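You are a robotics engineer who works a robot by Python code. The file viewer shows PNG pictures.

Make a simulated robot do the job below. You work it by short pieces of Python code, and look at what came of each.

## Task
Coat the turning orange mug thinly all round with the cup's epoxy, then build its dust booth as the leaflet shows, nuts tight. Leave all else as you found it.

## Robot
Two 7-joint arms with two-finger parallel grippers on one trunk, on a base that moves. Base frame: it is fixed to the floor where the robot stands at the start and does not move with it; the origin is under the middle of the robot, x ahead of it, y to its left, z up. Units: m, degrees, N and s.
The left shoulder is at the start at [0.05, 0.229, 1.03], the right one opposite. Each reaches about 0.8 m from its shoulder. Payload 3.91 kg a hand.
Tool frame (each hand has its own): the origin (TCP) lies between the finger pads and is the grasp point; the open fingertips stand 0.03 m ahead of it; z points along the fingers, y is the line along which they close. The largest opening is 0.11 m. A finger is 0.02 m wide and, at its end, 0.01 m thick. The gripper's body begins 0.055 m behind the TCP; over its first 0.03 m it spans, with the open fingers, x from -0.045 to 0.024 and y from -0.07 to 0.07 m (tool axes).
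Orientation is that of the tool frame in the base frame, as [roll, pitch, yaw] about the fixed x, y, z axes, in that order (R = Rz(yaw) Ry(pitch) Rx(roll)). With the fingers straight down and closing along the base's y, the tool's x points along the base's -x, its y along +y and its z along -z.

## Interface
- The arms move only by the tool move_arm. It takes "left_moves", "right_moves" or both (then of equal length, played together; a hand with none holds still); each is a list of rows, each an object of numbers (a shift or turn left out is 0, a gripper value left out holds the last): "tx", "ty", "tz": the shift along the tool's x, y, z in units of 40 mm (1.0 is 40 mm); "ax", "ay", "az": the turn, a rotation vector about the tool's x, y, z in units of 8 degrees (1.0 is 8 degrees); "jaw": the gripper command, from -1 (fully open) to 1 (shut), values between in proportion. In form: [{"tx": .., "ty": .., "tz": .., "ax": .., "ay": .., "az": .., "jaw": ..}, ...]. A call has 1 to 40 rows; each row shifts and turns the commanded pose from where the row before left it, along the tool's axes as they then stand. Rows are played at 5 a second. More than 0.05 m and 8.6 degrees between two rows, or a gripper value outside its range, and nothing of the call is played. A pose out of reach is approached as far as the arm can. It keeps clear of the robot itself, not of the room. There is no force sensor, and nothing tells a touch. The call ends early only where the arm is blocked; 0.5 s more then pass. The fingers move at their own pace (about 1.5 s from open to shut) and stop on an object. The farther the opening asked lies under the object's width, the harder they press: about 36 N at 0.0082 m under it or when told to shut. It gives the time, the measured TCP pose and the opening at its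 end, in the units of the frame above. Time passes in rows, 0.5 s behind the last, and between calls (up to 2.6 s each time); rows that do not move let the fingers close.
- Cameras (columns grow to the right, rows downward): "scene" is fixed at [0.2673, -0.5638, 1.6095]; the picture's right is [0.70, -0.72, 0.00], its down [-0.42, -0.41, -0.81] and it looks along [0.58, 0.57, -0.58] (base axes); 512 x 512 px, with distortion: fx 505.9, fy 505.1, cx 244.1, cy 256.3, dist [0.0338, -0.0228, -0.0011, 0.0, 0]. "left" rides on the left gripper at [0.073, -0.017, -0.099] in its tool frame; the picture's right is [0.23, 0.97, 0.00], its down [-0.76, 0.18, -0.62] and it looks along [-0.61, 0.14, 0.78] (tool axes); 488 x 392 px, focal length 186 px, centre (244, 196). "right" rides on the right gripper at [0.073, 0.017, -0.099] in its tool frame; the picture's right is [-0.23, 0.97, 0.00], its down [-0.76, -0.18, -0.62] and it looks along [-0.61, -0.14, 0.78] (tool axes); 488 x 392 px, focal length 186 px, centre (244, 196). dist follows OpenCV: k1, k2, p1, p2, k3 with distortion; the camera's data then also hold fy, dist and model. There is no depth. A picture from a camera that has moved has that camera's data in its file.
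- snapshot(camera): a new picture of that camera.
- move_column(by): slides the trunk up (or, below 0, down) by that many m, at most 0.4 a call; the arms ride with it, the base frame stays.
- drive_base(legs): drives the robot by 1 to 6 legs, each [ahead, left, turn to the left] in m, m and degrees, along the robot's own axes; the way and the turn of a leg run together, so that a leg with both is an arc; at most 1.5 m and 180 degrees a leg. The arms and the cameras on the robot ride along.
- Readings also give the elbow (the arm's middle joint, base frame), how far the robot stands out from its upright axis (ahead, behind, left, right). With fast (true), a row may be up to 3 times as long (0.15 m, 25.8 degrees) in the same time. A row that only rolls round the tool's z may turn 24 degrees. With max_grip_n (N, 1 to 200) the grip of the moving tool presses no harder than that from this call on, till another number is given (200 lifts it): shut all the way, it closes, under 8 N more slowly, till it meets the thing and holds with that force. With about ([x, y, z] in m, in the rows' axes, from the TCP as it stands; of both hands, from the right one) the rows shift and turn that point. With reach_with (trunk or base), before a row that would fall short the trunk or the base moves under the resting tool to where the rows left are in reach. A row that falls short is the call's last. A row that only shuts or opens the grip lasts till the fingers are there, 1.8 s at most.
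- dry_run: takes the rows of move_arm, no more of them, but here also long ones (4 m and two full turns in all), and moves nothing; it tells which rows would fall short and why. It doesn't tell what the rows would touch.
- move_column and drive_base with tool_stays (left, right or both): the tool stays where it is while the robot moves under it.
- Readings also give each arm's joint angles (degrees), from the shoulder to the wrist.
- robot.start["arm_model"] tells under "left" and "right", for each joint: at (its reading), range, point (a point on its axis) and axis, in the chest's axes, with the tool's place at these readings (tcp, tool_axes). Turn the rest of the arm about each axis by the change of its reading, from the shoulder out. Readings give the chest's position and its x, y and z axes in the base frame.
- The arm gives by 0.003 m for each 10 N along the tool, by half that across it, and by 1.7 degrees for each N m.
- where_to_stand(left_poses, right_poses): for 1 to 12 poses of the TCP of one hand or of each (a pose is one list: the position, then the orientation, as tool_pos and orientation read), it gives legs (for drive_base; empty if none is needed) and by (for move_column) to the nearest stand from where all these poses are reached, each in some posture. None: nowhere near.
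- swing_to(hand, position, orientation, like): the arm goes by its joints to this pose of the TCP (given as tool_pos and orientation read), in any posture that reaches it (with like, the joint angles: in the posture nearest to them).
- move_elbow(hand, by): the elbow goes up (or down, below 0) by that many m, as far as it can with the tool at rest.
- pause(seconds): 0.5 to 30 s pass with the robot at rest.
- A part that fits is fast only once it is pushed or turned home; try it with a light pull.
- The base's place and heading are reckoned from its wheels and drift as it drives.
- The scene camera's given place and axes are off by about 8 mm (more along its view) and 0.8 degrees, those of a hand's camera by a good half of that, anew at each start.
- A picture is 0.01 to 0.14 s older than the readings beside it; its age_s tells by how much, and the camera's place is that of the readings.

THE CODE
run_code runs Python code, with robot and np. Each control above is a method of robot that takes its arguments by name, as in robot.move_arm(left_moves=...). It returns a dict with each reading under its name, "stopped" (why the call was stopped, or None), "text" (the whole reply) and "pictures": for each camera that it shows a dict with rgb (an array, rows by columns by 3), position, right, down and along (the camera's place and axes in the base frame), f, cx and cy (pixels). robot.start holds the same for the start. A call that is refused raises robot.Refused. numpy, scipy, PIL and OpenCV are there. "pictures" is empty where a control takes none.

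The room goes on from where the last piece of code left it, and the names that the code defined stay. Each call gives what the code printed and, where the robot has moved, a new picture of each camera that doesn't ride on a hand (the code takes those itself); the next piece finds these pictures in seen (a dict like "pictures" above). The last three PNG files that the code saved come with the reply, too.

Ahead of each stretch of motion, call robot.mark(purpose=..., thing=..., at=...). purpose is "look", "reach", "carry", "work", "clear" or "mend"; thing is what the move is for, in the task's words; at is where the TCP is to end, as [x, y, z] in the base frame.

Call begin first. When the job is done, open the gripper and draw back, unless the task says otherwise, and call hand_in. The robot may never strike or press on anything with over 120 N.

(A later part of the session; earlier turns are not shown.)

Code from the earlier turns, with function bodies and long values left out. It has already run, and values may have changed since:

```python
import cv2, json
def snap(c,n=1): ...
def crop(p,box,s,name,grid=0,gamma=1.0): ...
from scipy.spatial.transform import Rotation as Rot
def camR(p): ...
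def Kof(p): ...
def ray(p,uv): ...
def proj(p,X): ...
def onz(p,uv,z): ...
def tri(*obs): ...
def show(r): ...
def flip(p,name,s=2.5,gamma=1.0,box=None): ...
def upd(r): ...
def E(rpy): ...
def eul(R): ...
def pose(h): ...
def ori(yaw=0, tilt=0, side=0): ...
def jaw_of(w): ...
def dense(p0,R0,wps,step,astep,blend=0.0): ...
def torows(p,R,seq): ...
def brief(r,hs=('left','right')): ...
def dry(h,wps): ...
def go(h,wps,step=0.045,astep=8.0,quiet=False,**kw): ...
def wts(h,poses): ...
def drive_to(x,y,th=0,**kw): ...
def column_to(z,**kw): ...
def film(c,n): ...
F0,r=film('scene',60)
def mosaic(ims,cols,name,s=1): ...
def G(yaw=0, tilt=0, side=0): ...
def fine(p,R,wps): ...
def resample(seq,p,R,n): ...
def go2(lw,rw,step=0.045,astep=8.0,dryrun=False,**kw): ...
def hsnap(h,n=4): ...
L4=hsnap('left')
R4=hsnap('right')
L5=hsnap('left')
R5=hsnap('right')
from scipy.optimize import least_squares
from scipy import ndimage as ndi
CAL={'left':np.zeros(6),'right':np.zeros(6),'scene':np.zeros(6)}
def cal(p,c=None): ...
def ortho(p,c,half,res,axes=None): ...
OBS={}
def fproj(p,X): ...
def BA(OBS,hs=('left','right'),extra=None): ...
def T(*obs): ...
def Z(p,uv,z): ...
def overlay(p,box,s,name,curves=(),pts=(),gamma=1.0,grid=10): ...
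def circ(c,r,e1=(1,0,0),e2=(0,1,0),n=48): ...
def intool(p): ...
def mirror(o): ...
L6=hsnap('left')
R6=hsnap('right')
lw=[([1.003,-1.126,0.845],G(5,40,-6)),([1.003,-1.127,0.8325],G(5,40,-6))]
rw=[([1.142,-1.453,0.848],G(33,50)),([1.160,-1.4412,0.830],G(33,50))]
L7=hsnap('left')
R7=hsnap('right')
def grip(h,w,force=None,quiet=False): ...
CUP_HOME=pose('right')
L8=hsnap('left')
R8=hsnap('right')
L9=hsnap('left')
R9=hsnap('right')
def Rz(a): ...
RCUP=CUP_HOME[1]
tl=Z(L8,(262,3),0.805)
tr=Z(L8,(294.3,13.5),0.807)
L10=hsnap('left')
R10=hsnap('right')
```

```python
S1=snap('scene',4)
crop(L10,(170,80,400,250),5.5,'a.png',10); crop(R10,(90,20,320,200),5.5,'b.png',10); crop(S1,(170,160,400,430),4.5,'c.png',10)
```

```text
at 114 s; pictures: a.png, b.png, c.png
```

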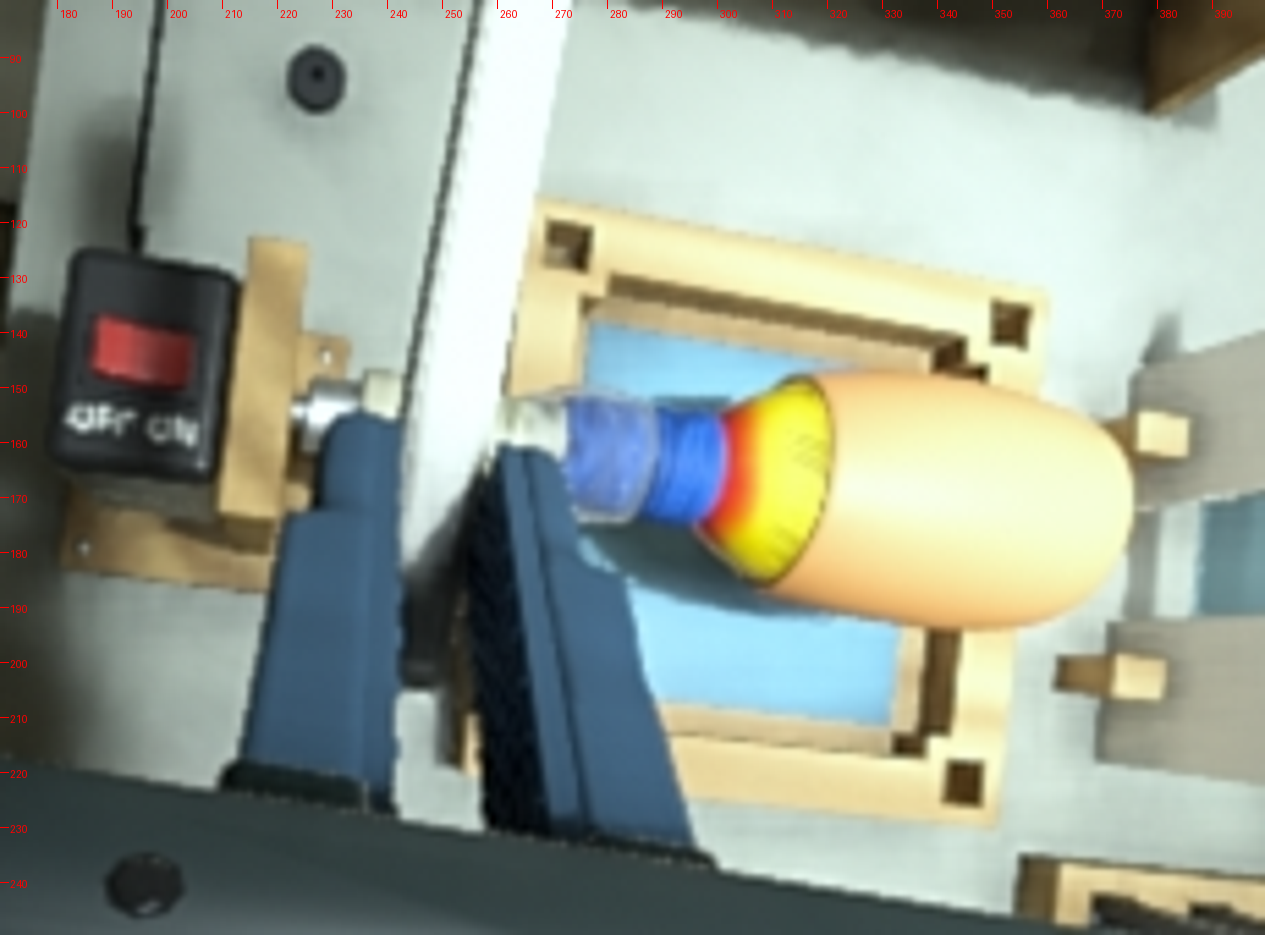

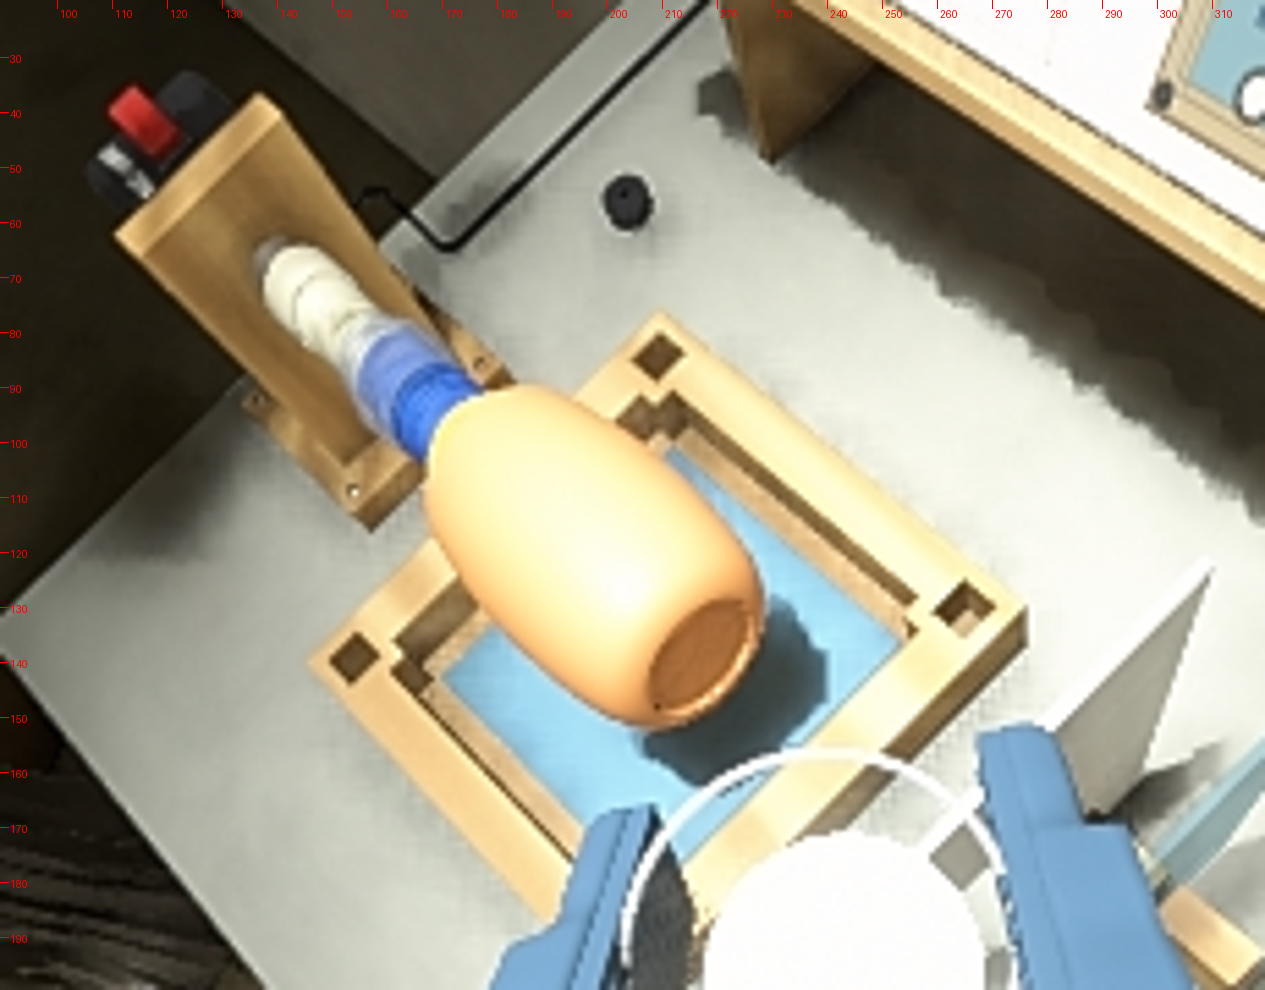

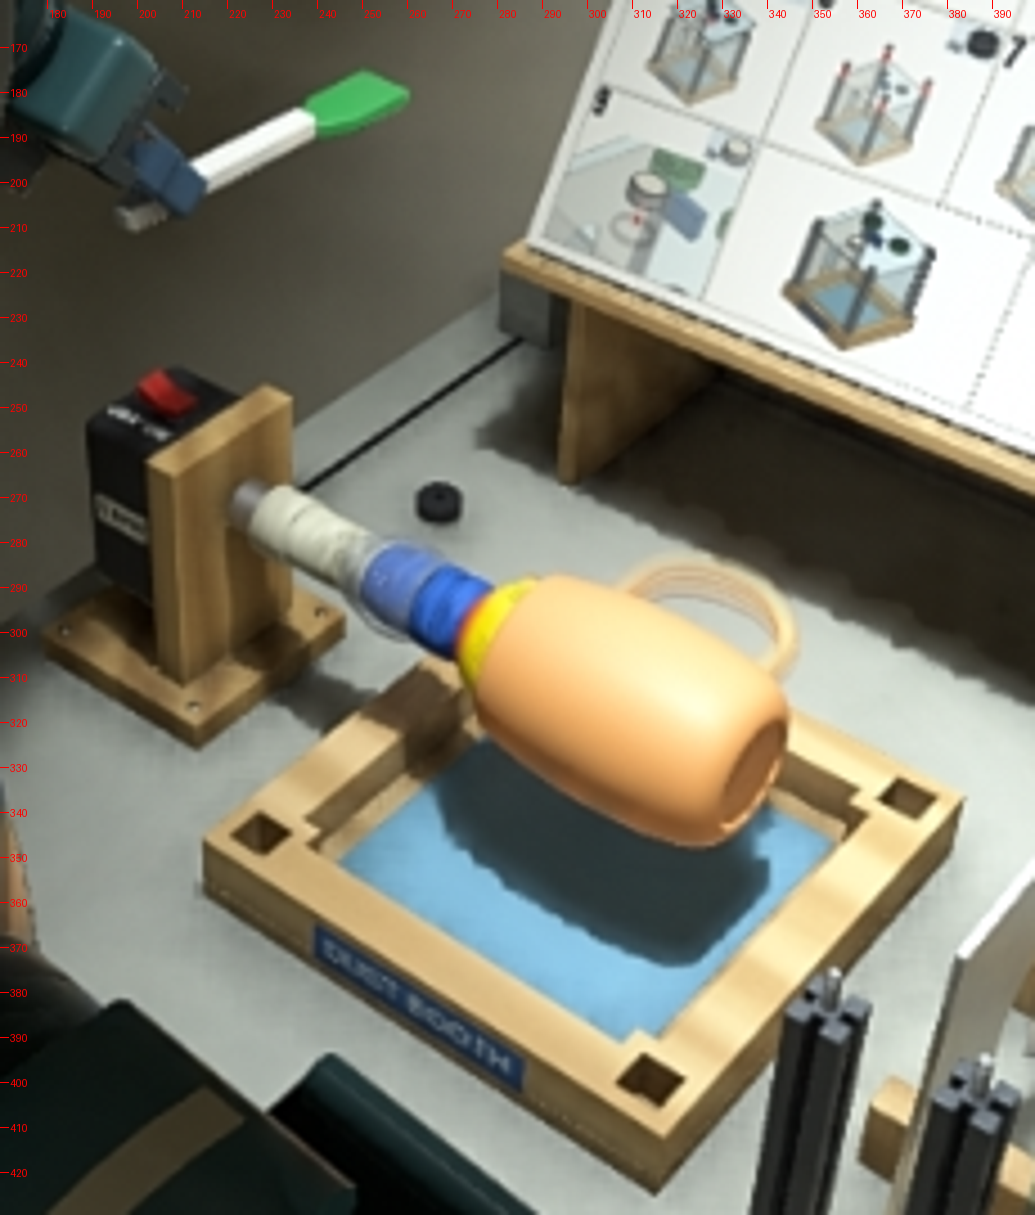

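```python
O2={'hBL':[(L10,(272.8,124.0)),(R10,(209.1,84.0))],'hBR':[(L10,(353.1,138.4)),(R10,(264.8,129.9)),(S1,(371.1,336.6))],'hFR':[(L10,(344.8,221.7)),(S1,(313.9,399.3))],'hFL':[(R10,(153.9,139)),(S1,(227.5,344.6))],
'nutD':[(L10,(227.1,92.8)),(R10,(203.9,54.8)),(S1,(267.1,269.5))],'scBR':[(L10,(228.8,144.2)),(R10,(176.8,85.5)),(S1,(240.8,295.3))],'scFL':[(L10,(184.8,179)),(R10,(136.2,92.4)),(S1,(183.9,299.3))],'scFR':[(R10,(153.7,108.6)),(S1,(212.4,316.4))],
'pBR':[(L10,(225.5,123.1)),(R10,(140.4,39.5)),(S1,(234.4,247.9))],'pBL':[(L10,(215,122.4)),(R10,(137,36.2)),(S1,(229.5,245.1))],'pFR':[(L10,(219.7,174)),(R10,(113.7,65.7)),(S1,(206.6,265.3))],'pFL':[(L10,(209.1,173)),(R10,(110.2,62.2)),(S1,(202.2,261.7))],
'bBR':[(L10,(360,131.9)),(R10,(276.4,129.7)),(S1,(383.5,336.8))],'bFR':[(L10,(350.8,229.9)),(S1,(316.4,412.2))],'bBL':[(L10,(266.8,115.9)),(R10,(209.5,75.9))],'bFL':[(R10,(145.1,139.9)),(S1,(214.6,347.3))],
'tipL':[(L10,(262.3,3)),(S1,(251.1,175.1))],'tipR':[(L10,(294.3,13.5)),(S1,(260.4,180.4))],'wpF':[(L10,(457.5,122.5)),(R10,(309.9,122.2)),(S1,(436,307.5))],'wpN':[(L10,(452,229)),(S1,(383.5,371.5))],'yel2':[(L10,(441.5,86)),(R10,(427.5,147))],'leafBR':[(R10,(350,80)),(S1,(457,283.5))]}
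OBS['hend']=[(L6,(245.2,196)),(L5,(237.3,194.7)),(L4,(272.3,79.3)),(L7,(249,206))]
OBS['sptL']=[(L6,(254.3,35.7)),(L5,(248.3,81.6)),(R6,(47.3,90)),(L7,(261.5,4.7))];OBS['sptR']=[(L6,(279,44.3)),(L5,(265,89)),(L7,(291.5,17.3))]
OBS['rim']=[(R6,(239.5,150.5)),(R5,(243.2,145.2)),(L5,(408.7,161.3))]
GP=[((.0245,-.0455,-.0642),(129,231),(94.5,276.5)),((.0245,-.025,-.0642),(196,240.3),(147.5,269.5)),((.0245,.025,-.0642),(334,260),(298.7,248.7)),((.0245,.0455,-.0642),(383.5,267),(373,239))]
def intool2(p,c):
    q=cal(p,c); Ri=p['tR'].inv(); o=dict(q); o['position']=Ri.apply(q['position']-p['tp'])
    for k in('right','down','along'): o[k]=Ri.apply(q[k])
    return o
def BA(OBS,hs=('left','right','scene')):
    ks=list(OBS); X0=[tri(*[(cal(p),uv) for p,uv in OBS[k]])[0] for k in ks]
    ims={id(p):p for k in ks for p,_ in OBS[k]}; nh=len(hs)
    def f(x):
        C={h:x[6*i:6*i+6] for i,h in enumerate(hs)}; g=x[6*nh:6*nh+4]; X=x[6*nh+4:].reshape(-1,3)
        cp={i:cal(p,C.get(p.get('hand','scene'))) for i,p in ims.items()}
        r=[(fproj(cp[id(p)],X[j])[0]-uv)/0.5 for j,k in enumerate(ks) for p,uv in OBS[k]]
        r+=[C[h]/np.array([.004]*3+[.008]*3)/(8 if h=='scene' else 1) for h in hs]
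        S=np.array([[g[0],-g[2],g[1]],[g[0],-g[3],g[1]],[g[0],g[3],g[1]],[g[0],g[2],g[1]]])
        for h,p,i in(('left',L5,1),('right',R4,2)):
            if h in hs: r.append((fproj(intool2(p,C[h]),S)-np.array([q[i] for q in GP])).ravel()/0.7)
        r.append((g-[.0243,-.0642,.0455,.025])/[.0007,.001,.002,.002])
        return np.concatenate(r)
    s=least_squares(f,np.concatenate([CAL[h] for h in hs]+[[.0243,-.0642,.0455,.025]]+X0),loss='soft_l1',x_scale=0.001)
    cov=np.linalg.inv(s.jac.T@s.jac)
    for i,h in enumerate(hs):
        CAL[h]=s.x[6*i:6*i+6]; sd=np.sqrt(np.diag(cov))[6*i:6*i+6]; print(h,CAL[h][:3]*1000,np.degrees(CAL[h][3:]),'sd',sd[:3]*1000,np.degrees(sd[3:]))
    print(s.x[6*nh:6*nh+4])
    return {k:s.x[6*nh+4+3*j:6*nh+4+3*j+3] for j,k in enumerate(ks)}
XX=BA({**OBS,**O2})
for k in list(O2)+['hend','sptL','sptR','rim']: print(k,*T(*{**OBS,**O2}[k]))
```

```text
left [-1.9768  1.2524 -3.868 ] [-0.3436 -0.236   0.0137] sd [0.3341 0.7058 0.871 ] [0.1038 0.0585 0.0689]
right [ 2.7582 -1.4646 -1.1883] [-0.0007  0.1554  0.21  ] sd [0.3142 0.6945 0.8258] [0.0889 0.0508 0.0592]
scene [  1.3847 -16.0259  -5.4507] [-0.2697 -0.5777 -0.7424] sd [6.2744 6.8422 3.1895] [0.3399 0.3017 0.1638]
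[ 0.0246 -0.0634  0.0461  0.0252]
hBL [1.0072 0.0193 0.8382] [array([-0.,  0.]), array([ 0., -0.])]
hBR [ 1.0255 -0.2003  0.8383] [array([ 0.1, -0.1]), array([-0.1,  0.1]), array([-0. ,  0.1])]
hFR [ 0.8057 -0.2182  0.8387] [array([ 0.1, -0.1]), array([-0.1,  0.1])]
hFL [0.7871 0.001  0.8383] [array([-0. , -0.1]), array([0. , 0.1])]
nutD [1.0683 0.1455 0.8095] [array([-0.2,  0. ]), array([-0.2, -0.1]), array([0.3, 0.2])]
scBR [0.939  0.1149 0.8166] [array([ 0. , -0.1]), array([-0. ,  0.1]), array([-0. , -0.1])]
scFL [0.8296 0.2011 0.8169] [array([0. , 0.5]), array([ 0.2, -0.3]), array([-0.1, -0. ])]
scFR [0.839  0.1078 0.8156] [array([-0., -0.]), array([0. , 0.1])]
pBR [0.9314 0.1281 0.957 ] [array([-0.1,  0.2]), array([0.2, 0.2]), array([ 0. , -0.3])]
pBL [0.9304 0.1454 0.9559] [array([ 0.5, -0.8]), array([0.1, 0.4]), array([-0.5,  0. ])]
pFR [0.8421 0.1212 0.9572] [array([-0.6,  0.1]), array([-0.2,  0.3]), array([ 0.7, -0.1])]
pFL [0.8413 0.1379 0.9576] [array([ 0.2, -0.6]), array([-0.3, -0. ]), array([-0.2,  0.3])]
bBR [ 1.048  -0.2185  0.835 ] [array([-0.2,  0.2]), array([-0.1, -0.2]), array([0.3, 0. ])]
bFR [ 0.7873 -0.2396  0.8376] [array([-0.1,  0.1]), array([ 0.1, -0.1])]
bBL [1.0233 0.0382 0.8392] [array([ 0. , -0.3]), array([-0.1,  0.2])]
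bFL [0.7649 0.0184 0.8358] [array([0.4, 0.5]), array([-0.3, -0.7])]
tipL [0.9655 0.1116 1.1349] [array([ 0.4, -1.3]), array([-0.2,  0.3])]
tipR [0.9657 0.0837 1.1339] [array([-0.2,  0.6]), array([ 0.1, -0.1])]
wpF [ 1.0383 -0.3104  0.9831] [array([ 0.7, -0.7]), array([-0.7, -0.2]), array([0.2, 0.8])]
wpN [ 0.8301 -0.3276  0.9871] [array([-0.1,  0.1]), array([ 0.1, -0.1])]
yel2 [ 1.2738 -0.4847  0.8048] [array([ 0.1, -0.1]), array([-0.1,  0.1])]
leafBR [ 1.131  -0.3037  0.9875] [array([0.3, 0.4]), array([-0.4, -0.3])]
hend [ 0.9937 -1.1301  0.8235] [array([1.1, 1.3]), array([ 0.2, -0.1]), array([-0.2,  0.1]), array([-1.3, -1.6])]
sptL [ 1.1587 -1.1017  0.8063] [array([1. , 1.6]), array([-0.1, -0.2]), array([-0.4, -0.7]), array([-1.2, -0.2])]
sptR [ 1.1606 -1.1289  0.8083] [array([0.8, 1.3]), array([ 0. , -0.2]), array([-1. , -1.3])]
rim [ 1.1598 -1.4413  0.8362] [array([-0.9, -1. ]), array([0.6, 0.3]), array([-0.1,  0.4])]
at 114 s; pictures: none, as the robot has not moved
```

```python
def med(c,n):
    ps=[robot.snapshot(camera=c)['pictures'][c] for i in range(n)]
    return ps
FS=[];FL=[];FR=[]
for i in range(20):
    FS+=med('scene',1);FL+=med('left',1);FR+=med('right',1)
def medimg(F,ref):
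    p=dict(ref); p['rgb']=np.median([q['rgb'] for q in F],0).astype(np.uint8); return p
MS,ML,MR=medimg(FS,S1),medimg(FL,L10),medimg(FR,R10)
crop(MS,(255,270,355,360),11,'a.png',5); crop(ML,(285,130,390,210),11,'b.png',5); crop(MR,(155,75,240,165),11,'c.png',5)
```

```text
at 128 s; pictures: a.png, b.png, c.png
```

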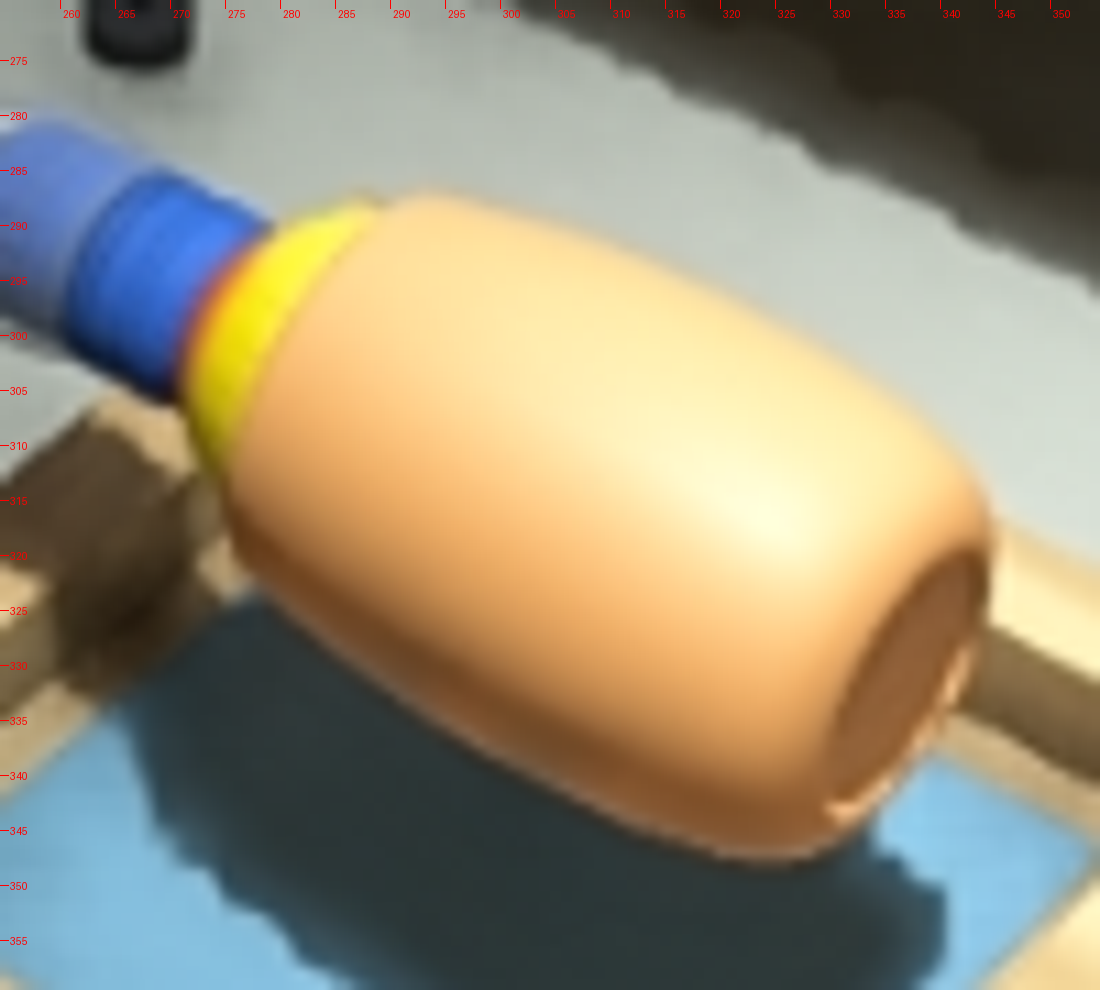

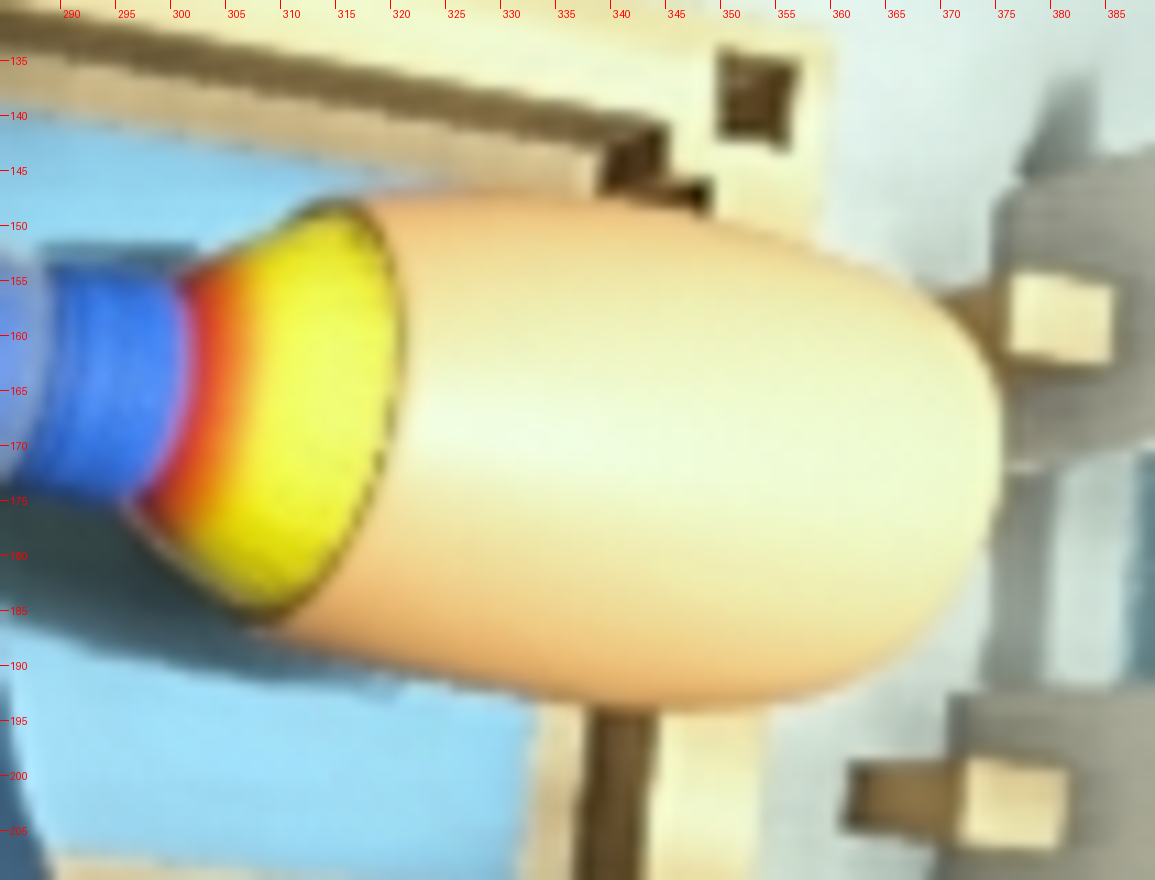

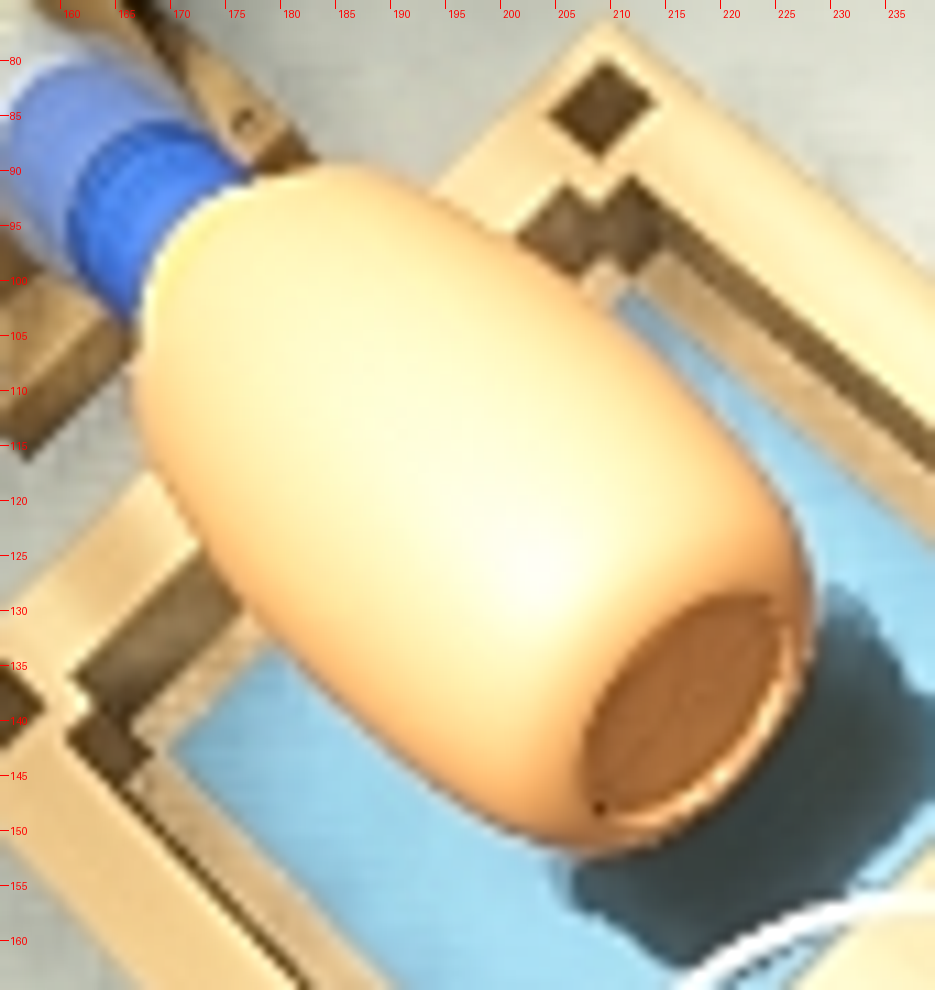

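```python
def cp(o,s,l): return [(o[0]+x/s-.5,o[1]+y/s-.5) for x,y in l]
silS=cp((255,270),11,[(430,190),(500,202),(580,225),(660,255),(740,295),(820,345),(890,395),(950,450),(985,495),(780,860),(720,852),(650,830),(570,795),(480,748),(400,698),(330,650),(270,603),(835,848)])
silL=cp((285,130),11,[(400,194),(500,190),(600,197),(700,216),(800,245),(880,275),(950,315),(990,370),(1004,450),(990,535),(950,605),(900,660),(830,695),(740,712),(650,712),(550,700),(450,680),(350,656),(280,637)])
silR=cp((155,75),11,[(370,167),(440,195),(510,237),(600,305),(680,385),(750,465),(795,535),(815,600),(600,858),(530,845),(460,810),(380,750),(300,675),(235,595),(180,515),(140,440),(680,838)])
rimL=cp((285,130),11,[(345,200),(385,240),(403,320),(395,420),(365,515),(320,590),(265,625)])
rimS=cp((255,270),11,[(385,212),(335,255),(285,325),(245,400),(228,470)])
footR=cp((155,75),11,[(740,590),(660,625),(600,695),(580,770),(615,828),(690,812),(765,740),(803,660)])
footS=cp((255,270),11,[(965,545),(900,600),(850,680),(822,770),(838,818),(905,770),(965,680),(990,585)])
from scipy.interpolate import CubicSpline,PchipInterpolator
def mugframe(x):
    o=np.array([x[0],-0.10,x[1]]); a=np.array([np.sin(x[2]),-np.cos(x[2]),x[3]]); a/=np.linalg.norm(a)
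    f=np.cross(a,[0,0,1]); f/=np.linalg.norm(f); u=np.cross(f,a); return o,a,f,u   # a: toward the bottom (right), f: toward the robot, u: up
kn=np.array([0,0.2,0.4,0.6,0.75,0.87,0.95,1.0])
def prof(x): return PchipInterpolator(x[4]+kn*(x[5]-x[4]),x[6:14],extrapolate=False)
def mres(x):
    o,a,f,u=mugframe(x); pr=prof(x); ss=np.linspace(x[4]+1e-7,x[5]-1e-7,150); rr=pr(ss); out=[]
    for p,l in((MS,silS),(ML,silL),(MR,silR)):
        for uv in l:
            c,v=ray(cal(p),uv); t=(ss-(c-o)@a)/(v@a); X=c+t[:,None]*v-o-ss[:,None]*a
            out.append((np.linalg.norm(X,axis=1)-rr).min()*np.sqrt(1)*1000)
    for p,l,s,r_ in((ML,rimL,x[4],x[6]),(MS,rimS,x[4],x[6]),(MR,footR,x[5],x[13]),(MS,footS,x[5],x[13])):
        C=proj(cal(p),circ(o+s*a,r_,f,u,400))
        out+=[np.linalg.norm(C-uv,axis=1).min()*2 for uv in l]
    out+=list(np.diff(np.diff(x[6:14])/np.diff(kn))*15)
    return np.array(out)
x0=np.array([0.906,0.925,0.083,0,-0.06,0.06,.038,.043,.045,.044,.041,.036,.031,.026])
s=least_squares(mres,x0,x_scale=0.001,loss='soft_l1',diff_step=1e-4); MX=s.x; print(MX,np.degrees(MX[2:4]),np.abs(s.fun).mean())
Mo,Ma,Mf,Mu=mugframe(MX); PR=prof(MX); print(Mo,Ma,Mf,Mu)
for s_ in np.linspace(MX[4]+1e-6,MX[5]-1e-6,14): print(round(s_,4),round(float(PR(s_)),4))
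cs=[circ(Mo+s_*Ma,float(PR(s_)),Mf,Mu) for s_ in np.linspace(MX[4]+1e-6,MX[5]-1e-6,10)]
overlay(MS,(255,270,355,360),7,'a.png',cs); overlay(ML,(285,130,390,210),7,'b.png',cs); overlay(MR,(155,75,240,165),7,'c.png',cs)
```

```text
[ 0.9055  0.9182  0.0799  0.0021 -0.0406  0.083   0.0404  0.0456  0.0477
  0.0473  0.0454  0.0421  0.0382  0.0278] [4.5791 0.1195] 0.6011468174473589
[ 0.9055 -0.1     0.9182] [ 0.0798 -0.9968  0.0021] [-0.9968 -0.0798  0.    ] [-0.0002  0.0021  1.    ]
-0.0406 0.0404
-0.0311 0.0429
-0.0216 0.0448
-0.0121 0.0461
-0.0026 0.0471
0.0069 0.0477
0.0165 0.0477
0.026 0.0475
0.0355 0.0472
0.045 0.0464
0.0545 0.0451
0.064 0.0429
0.0735 0.04
0.083 0.0278
at 128 s; pictures: a.png, b.png, c.png
```

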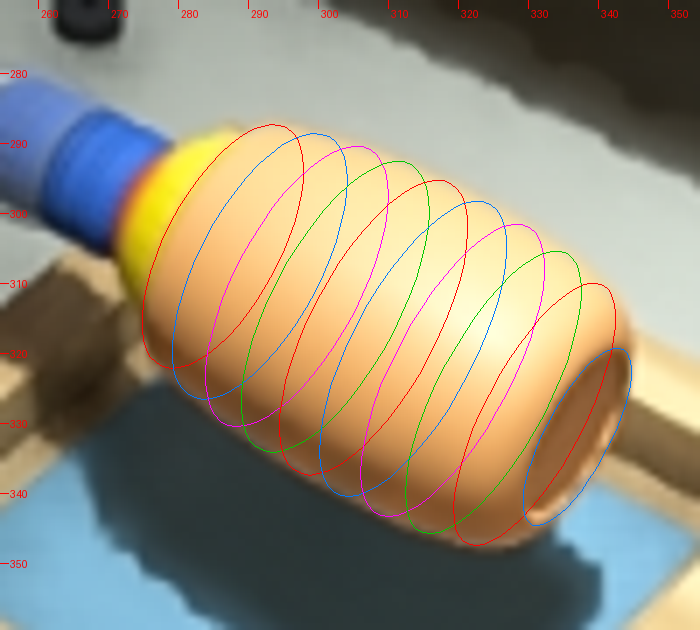

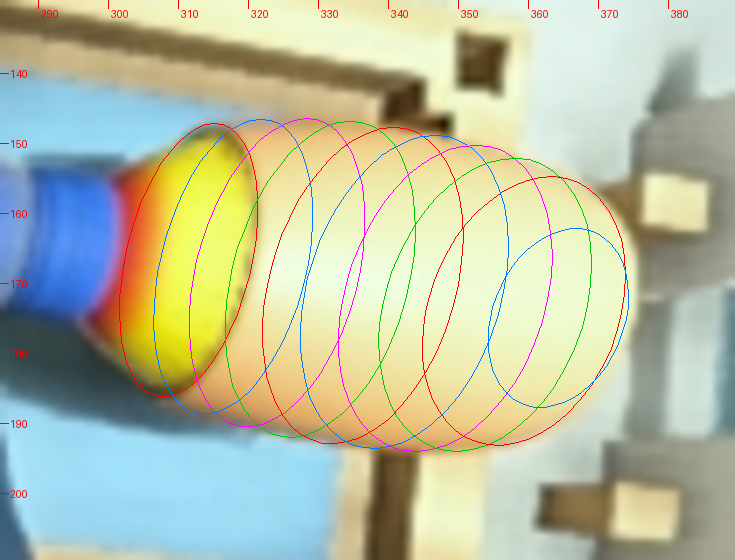

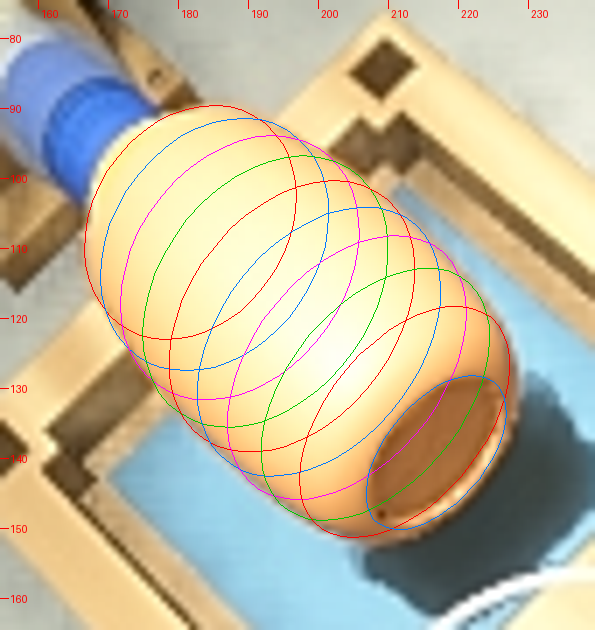

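```python
def mp(s,r,phi):
    # phi: 0 at the top, 90 facing the robot (the way it turns)
    s=np.asarray(s,float)[...,None];r=np.asarray(r,float)[...,None];ph=np.radians(np.asarray(phi,float))[...,None]
    return Mo+s*Ma+r*(np.cos(ph)*Mu+np.sin(ph)*Mf)
HP=np.array([0.019,0.047,0.040,0.036])
def hcurve(hp,n=40,t0=12):
    t=np.radians(np.linspace(t0,180-t0,n)); return hp[0]+hp[2]*np.cos(t),hp[1]+hp[3]*np.sin(t)
def dimg(p,M):
    a=p['rgb'].astype(float);b=M['rgb'].astype(float); g=a.mean()/b.mean()
    return np.abs(a-b*g).sum(2)
M0=medimg(F0,S1)
def hscore(p,M,hp,phis,D=None):
    D=ndi.gaussian_filter(np.minimum(dimg(p,M),120),1.0) if D is None else D
    a=p['rgb'].astype(float); org=ndi.gaussian_filter(np.clip((a[...,0]-a[...,2])/40,0,1),0.7)
    s,r=hcurve(hp); q=cal(M); out=[]
    for ph in phis:
        uv=proj(q,mp(s,r,ph)); out.append(ndi.map_coordinates(D*org,[uv[:,1],uv[:,0]],order=1).mean())
    return np.array(out)
phis=np.arange(0,360,2.)
ph0=[];sc=[]
for p in F0:
    z=hscore(p,M0,HP,phis); ph0.append(phis[z.argmax()]); sc.append(z.max())
print(np.array(ph0)); print(np.round(sc))
# unrolled views of the handle plane
ims=[]
for i in (0,2,30,33,35,37):
    ph=ph0[i]; e2=-(np.cos(np.radians(ph))*Mu+np.sin(np.radians(ph))*Mf)
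    q=cal(M0); q['rgb']=F0[i]['rgb']; im,_=ortho(q,mp(0.02,0.06,ph),0.07,0.00035,(Ma,e2)); im=im.copy()
    for k in range(0,401,int(0.01/0.00035+.5)): pass
    s,r=hcurve(HP)
    for a,b in zip(s,r): cv2.circle(im,(int(200+(a-0.02)/0.00035),int(200-(b-0.06)/0.00035)),1,(255,0,0),-1)
    ims.append(im)
mosaic(ims,3,'a.png')
```

```text
[134. 138. 140. 146. 150. 154. 160. 164. 170. 176. 180. 186. 186. 258.
 260. 258.  16. 260.  14.  14.  14. 258.  16. 262. 264. 266. 272. 276.
 282. 288. 292. 298. 302. 306. 312. 316. 322. 330. 336. 344. 352. 356.
   4.  10.  18.  22.  28.  34.  40.  46.  52.  58.  60.  66.  72.  78.
  84.  90.  96. 102.]
[118. 118. 115. 108.  98.  81.  75.  69.  67.  58.  47.  25.   4.   3.
   3.   3.   3.   3.   3.   4.   3.   4.   4.   6.  40.  67.  77.  89.
  93.  98. 100. 102. 106. 108. 110. 113. 114. 113. 111. 109. 109. 108.
 108. 102.  99.  99. 101. 104. 103.  96.  84.  82. 103. 112. 115. 115.
 115. 115. 114. 115.]
at 128 s; pictures: a.png
```

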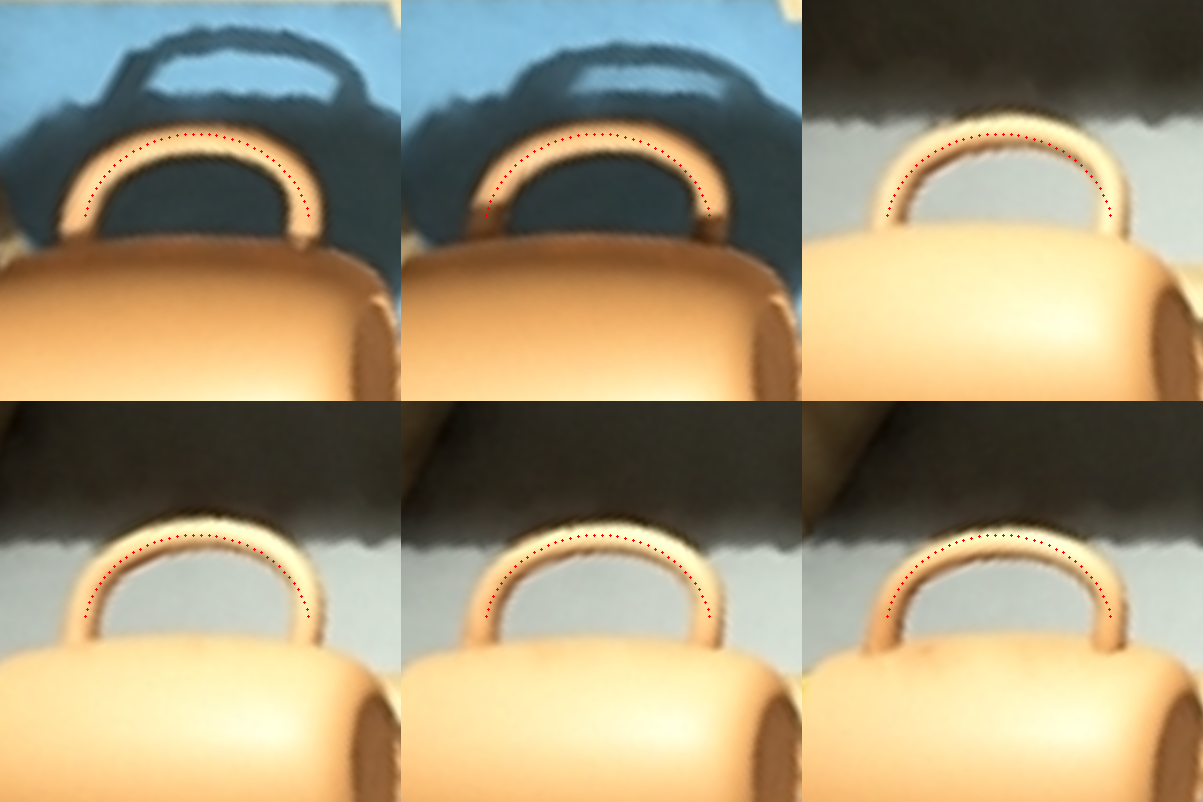

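```python
HP=np.array([0.0185,0.047,0.0405,0.036])
# cup in the right tool frame
rc=Z(R8,(239.5,194),0.8365); print(rc)
Rc=R8['tR']; CUPAX=Rc.inv().apply([0,0,1]); CUPRIM=Rc.inv().apply(rc-R8['tp']); fw=Rc.inv().apply([np.cos(np.radians(33.3)),np.sin(np.radians(33.3)),0])
LIP=CUPRIM+0.0232*fw; print(CUPAX,CUPRIM,LIP)
g=np.mgrid[-.023:.023:.0004,-.023:.023:.0004,0:.036:.0004].reshape(3,-1).T
g=g[np.hypot(g[:,0],g[:,1])<0.0152+(0.0225-0.0152)*g[:,2]/0.036]; dv=0.4**3/1000
print('now',(g[:,2]<0.0185).sum()*dv)
VT={}
for th in range(30,86,3):
    c,s_=np.cos(np.radians(th)),np.sin(np.radians(th)); VT[th]=((g[:,2]*c-g[:,0]*s_)<(0.036*c-0.0225*s_)).sum()*dv
print({k:round(v,1) for k,v in VT.items()})
def cup_pose(lip,az,th):
    R=G(az,49.7-th); return np.array(lip)-R.apply(LIP),R
AZ=100
w=[cup_pose(mp(0.04,0.125,0),AZ,0),cup_pose(mp(0.02,0.108,0),AZ,40),cup_pose(mp(-0.025,0.108,0),AZ,60),cup_pose(mp(-0.025,0.108,0),AZ,80)]
for a in w: print(a[0])
dry('right',w)
```

```text
[ 1.1591 -1.4405  0.8365]
[ 0.7627  0.0023 -0.6468] [ 0.004   0.0004 -0.004 ] [0.0191 0.0003 0.0137]
now 17.266688000000002
{30: np.float64(23.3), 33: np.float64(21.5), 36: np.float64(19.7), 39: np.float64(17.8), 42: np.float64(15.8), 45: np.float64(13.9), 48: np.float64(11.7), 51: np.float64(9.8), 54: np.float64(8.1), 57: np.float64(6.6), 60: np.float64(5.1), 63: np.float64(3.9), 66: np.float64(2.8), 69: np.float64(1.8), 72: np.float64(1.0), 75: np.float64(0.4), 78: np.float64(0.0), 81: np.float64(0.0), 84: np.float64(0.0)}
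[ 0.9123 -0.1621  1.0375]
[ 0.9104 -0.1405  1.0364]
[ 0.906  -0.091   1.0429]
[ 0.9048 -0.0843  1.0475]
every row is in reach
at 131 s; pictures: scene
```

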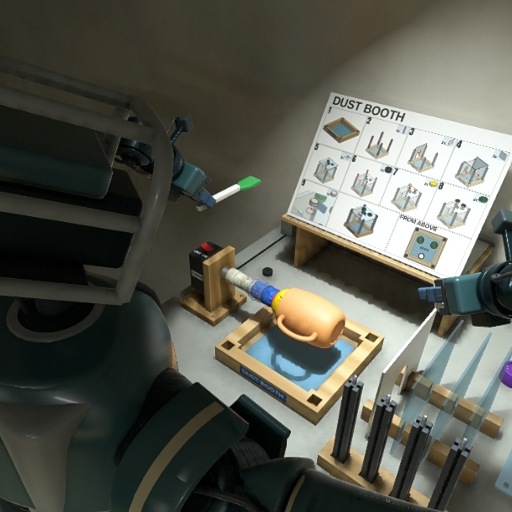

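```python
CMD={}
def sync(h): CMD[h]=pose(h)
sync('left');sync('right')
def play(h,seq,quiet=False,**kw):
    p,R=CMD[h]; rows=torows(p,R,seq)
    for i in range(0,len(rows),40):
        r=upd(robot.move_arm(**{h+'_moves':rows[i:i+40]},**kw))
        if r['stopped']: break
    q,Q=pose(h); e=q-seq[-1][0]; ea=np.degrees((Q*seq[-1][1].inv()).as_rotvec())
    if r['stopped']: print('STOPPED',r['stopped'],r['text'].split('\nt:')[0][:600]); sync(h)
    else: CMD[h]=(seq[-1][0],seq[-1][1])
    if not quiet or r['stopped']: print('t=%s %s at %s err mm %s deg %s open %s q %s'%(r['t'],h,q,np.round(e*1000,1),np.round(ea,1),r[h+'_opening'],r[h+'_joint angles']))
    return r
def mv(h,wps,step=0.045,astep=8.0,**kw):
    p,R=CMD[h]; return play(h,dense(p,R,wps,step,astep),**kw)
robot.mark(purpose='carry',thing='epoxy cup',at=[0.91,-0.14,1.055])
r=mv('right',[cup_pose(mp(0.09,0.19,0),85,5),cup_pose(mp(0.02,0.125,0),AZ,34)],step=0.03,astep=5)
print(r['pictures'].keys(),[ (k,v.get('age_s')) for k,v in r['pictures'].items()])
R11=hsnap('right',2);L11=hsnap('left',2)
flip(R11,'a.png');crop(L11,(240,60,488,260),4.5,'b.png',10)
```

```text
t=134.1 right at [ 0.9095 -0.1416  1.0513] err mm [-1.1 -0.2  0.1] deg [-0.   0.2 -0.1] open 0.0439 q [115.2, 15.0, -116.2, 74.7, -48.7, 69.3, -51.1]
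dict_keys([]) []
at 135 s; pictures: scene, a.png, b.png
```

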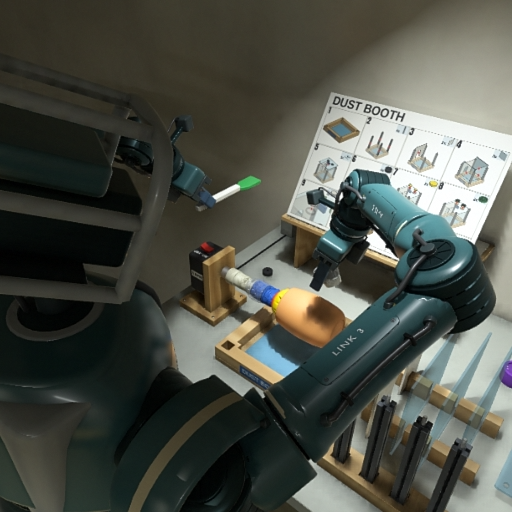

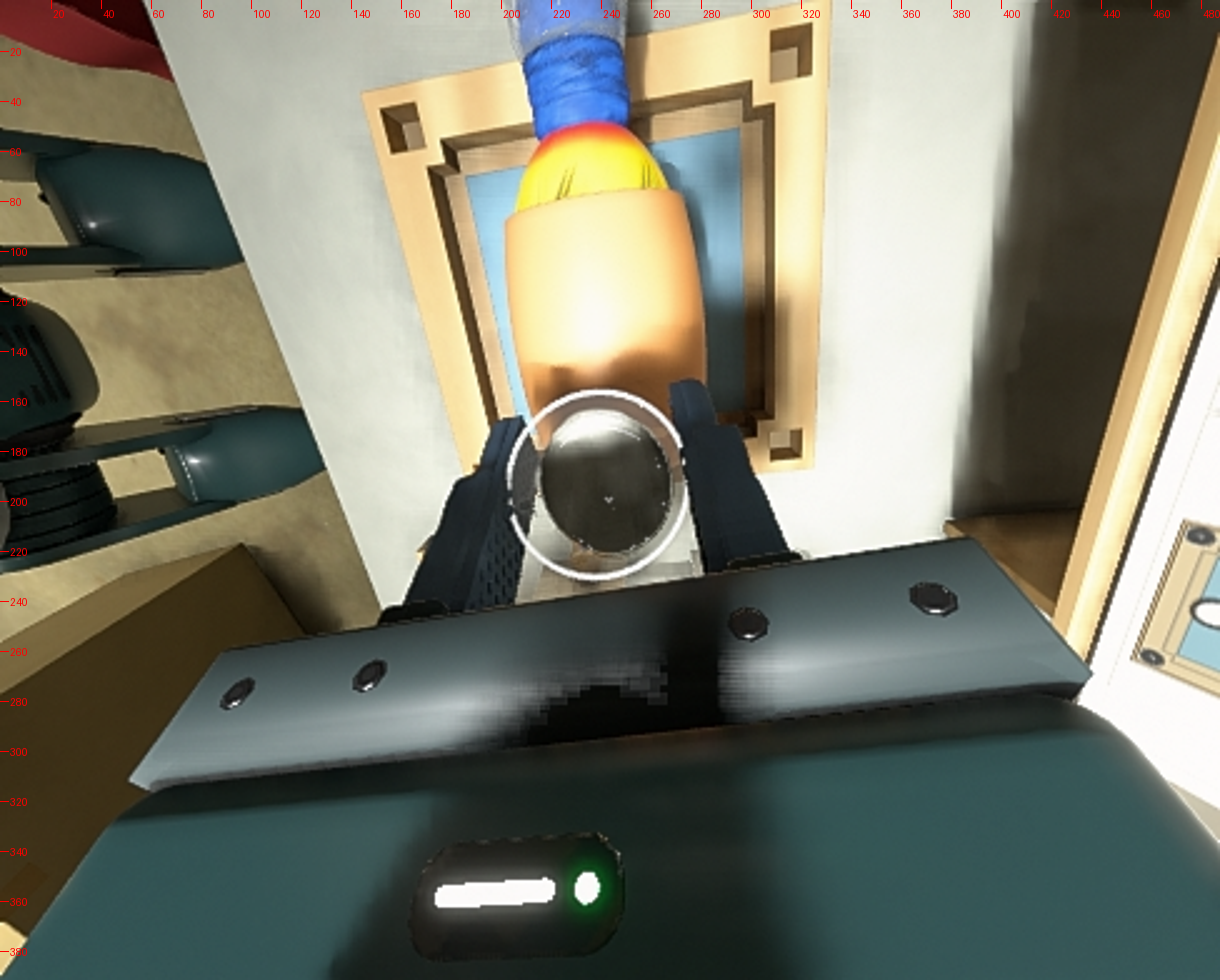

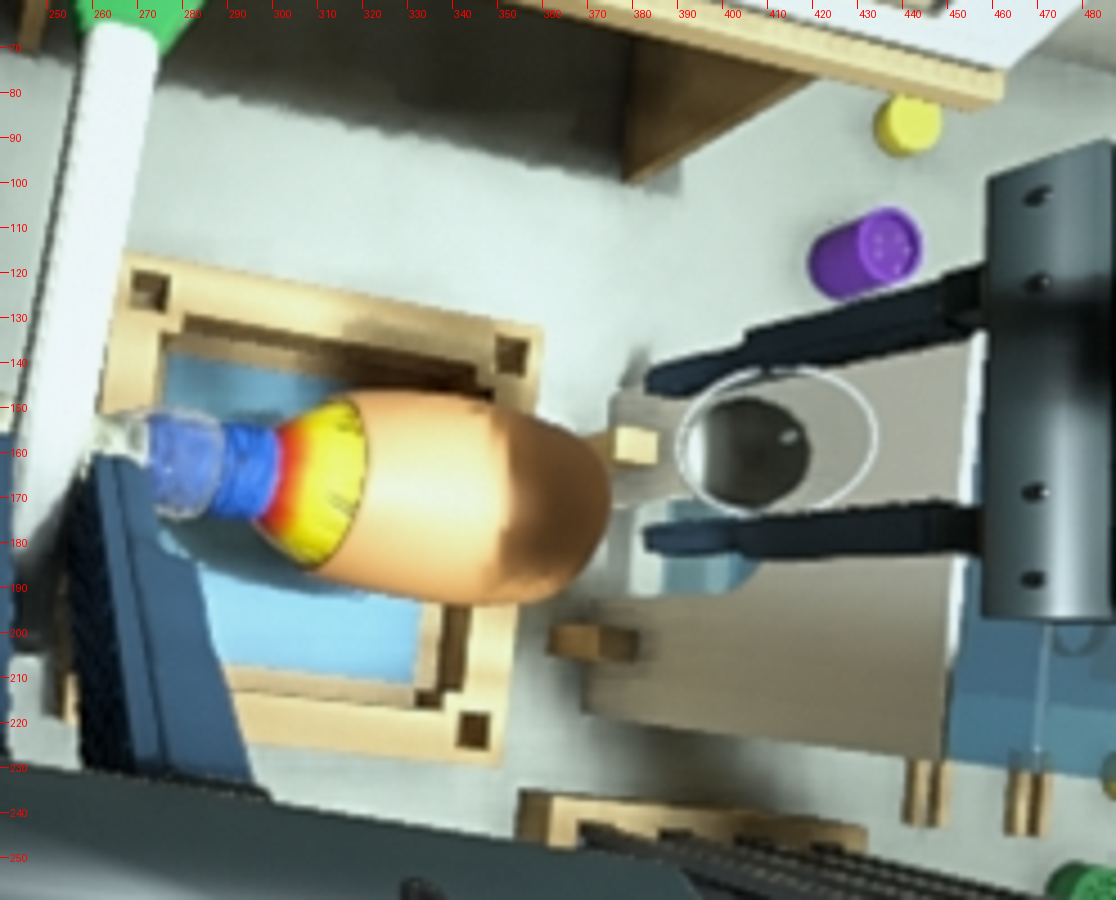

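```python
def timed(c,n):
    out=[]
    for i in range(n):
        r=upd(robot.pause(seconds=0.5)); p=robot.snapshot(camera=c)['pictures'][c]; p['t']=r['t']; p['hand']=c; out.append(p)
    return out
TF=timed('left',26)
MT=medimg(TF,L11)
res=[]
for p in TF:
    z=hscore(p,MT,HP,np.arange(0,360,1.)); res.append((p['t'],p['age_s'],z.argmax(),round(z.max())))
print(res)
```

```text
[(138.2, 0.049, np.int64(307), 111), (139.0, 0.021, np.int64(330), 104), (139.8, 0.051, np.int64(351), 109), (140.6, 0.023, np.int64(17), 101), (141.4, 0.053, np.int64(39), 100), (142.2, 0.049, np.int64(60), 94), (143.1, 0.031, np.int64(86), 104), (143.8, 0.027, np.int64(110), 98), (144.7, 0.034, np.int64(136), 93), (145.5, 0.03, np.int64(173), 20), (146.3, 0.036, np.int64(190), 20), (147.1, 0.032, np.int64(178), 17), (147.9, 0.038, np.int64(236), 47), (148.7, 0.034, np.int64(259), 96), (149.5, 0.03, np.int64(284), 104), (150.3, 0.026, np.int64(310), 111), (151.1, 0.022, np.int64(331), 106), (151.9, 0.028, np.int64(353), 108), (152.7, 0.024, np.int64(19), 100), (153.5, 0.04, np.int64(42), 97), (154.3, 0.036, np.int64(63), 96), (155.1, 0.022, np.int64(88), 103), (155.9, 0.028, np.int64(112), 100), (156.7, 0.037, np.int64(140), 89), (157.6, 0.033, np.int64(171), 19), (158.4, 0.029, np.int64(223), 18)]
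at 159 s; pictures: scene
```

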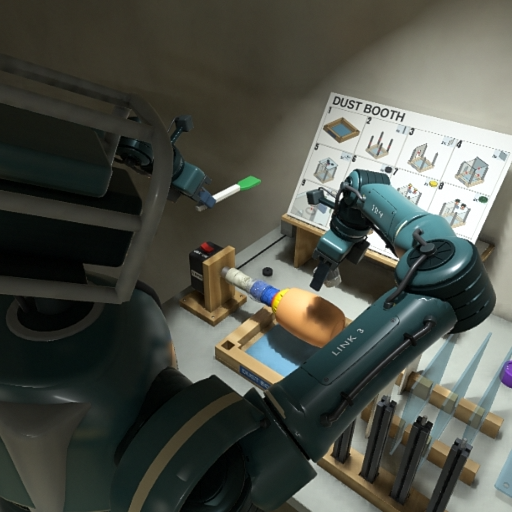

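```python
good=[(t-a,ph) for t,a,ph,s_ in res if s_>80]
PH=[]
for t,ph in good:
    pred=307+29.9*(t-138.15); PH.append((t,ph+360*round((pred-ph)/360)))
def fitph():
    global OM,PH0
    a=np.array(PH); OM,PH0=np.polyfit(a[:,0],a[:,1],1); return OM,np.round(a[:,1]-OM*a[:,0]-PH0,1)
print(fitph())
def phase(t): return (OM*t+PH0)%360
def wait_phase(target):
    # the next call will begin with the handle at about this angle
    r=upd(robot.pause(seconds=0.5)); dt=((target-phase(r['t']))%360)/OM-0.2
    if dt<0.5: dt+=360/OM
    r=upd(robot.pause(seconds=float(dt))); return phase(r['t'])
robot.mark(purpose='work',thing='epoxy onto the mug',at=[0.909,-0.14,1.054])
print(wait_phase(5))
mv('right',[cup_pose(mp(0.02,0.125,0),AZ,43)],astep=2)
A=[];B=[]
for i in range(7):
    A.append(snap('right'));B.append(snap('scene'))
mv('right',[cup_pose(mp(0.02,0.125,0),AZ,33)],astep=3)
for i in range(3):
    A.append(snap('right'));B.append(snap('scene'))
mosaic([p['rgb'][60:240,180:300] for p in A],5,'a.png',2.2); mosaic([p['rgb'][255:355,260:360] for p in B],5,'b.png',2.7)
```

```text
(np.float64(29.917854174546115), array([ 3.6,  1.8, -0.2,  1. , -0. , -3.1, -4.5, -1.6, -2.3,  1. ,  2. ,
        3.9,  0.8, -0.9,  1. ,  0.6, -2.5, -1.8, -1.6,  2.8]))
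2.7332015944075465
t=165.5 right at [ 0.9101 -0.1383  1.0556] err mm [-0.2  1.6  1.1] deg [ 0.1 -0.1  0.2] open 0.0439 q [118.6, 9.1, -119.9, 71.9, -49.6, 73.5, -49.2]
t=169.7 right at [ 0.9096 -0.1412  1.05  ] err mm [-1.   0.4 -0.8] deg [-0.   0.2  0.2] open 0.0439 q [115.5, 15.3, -116.6, 74.8, -47.3, 68.8, -52.1]
at 171 s; pictures: scene, a.png, b.png
```

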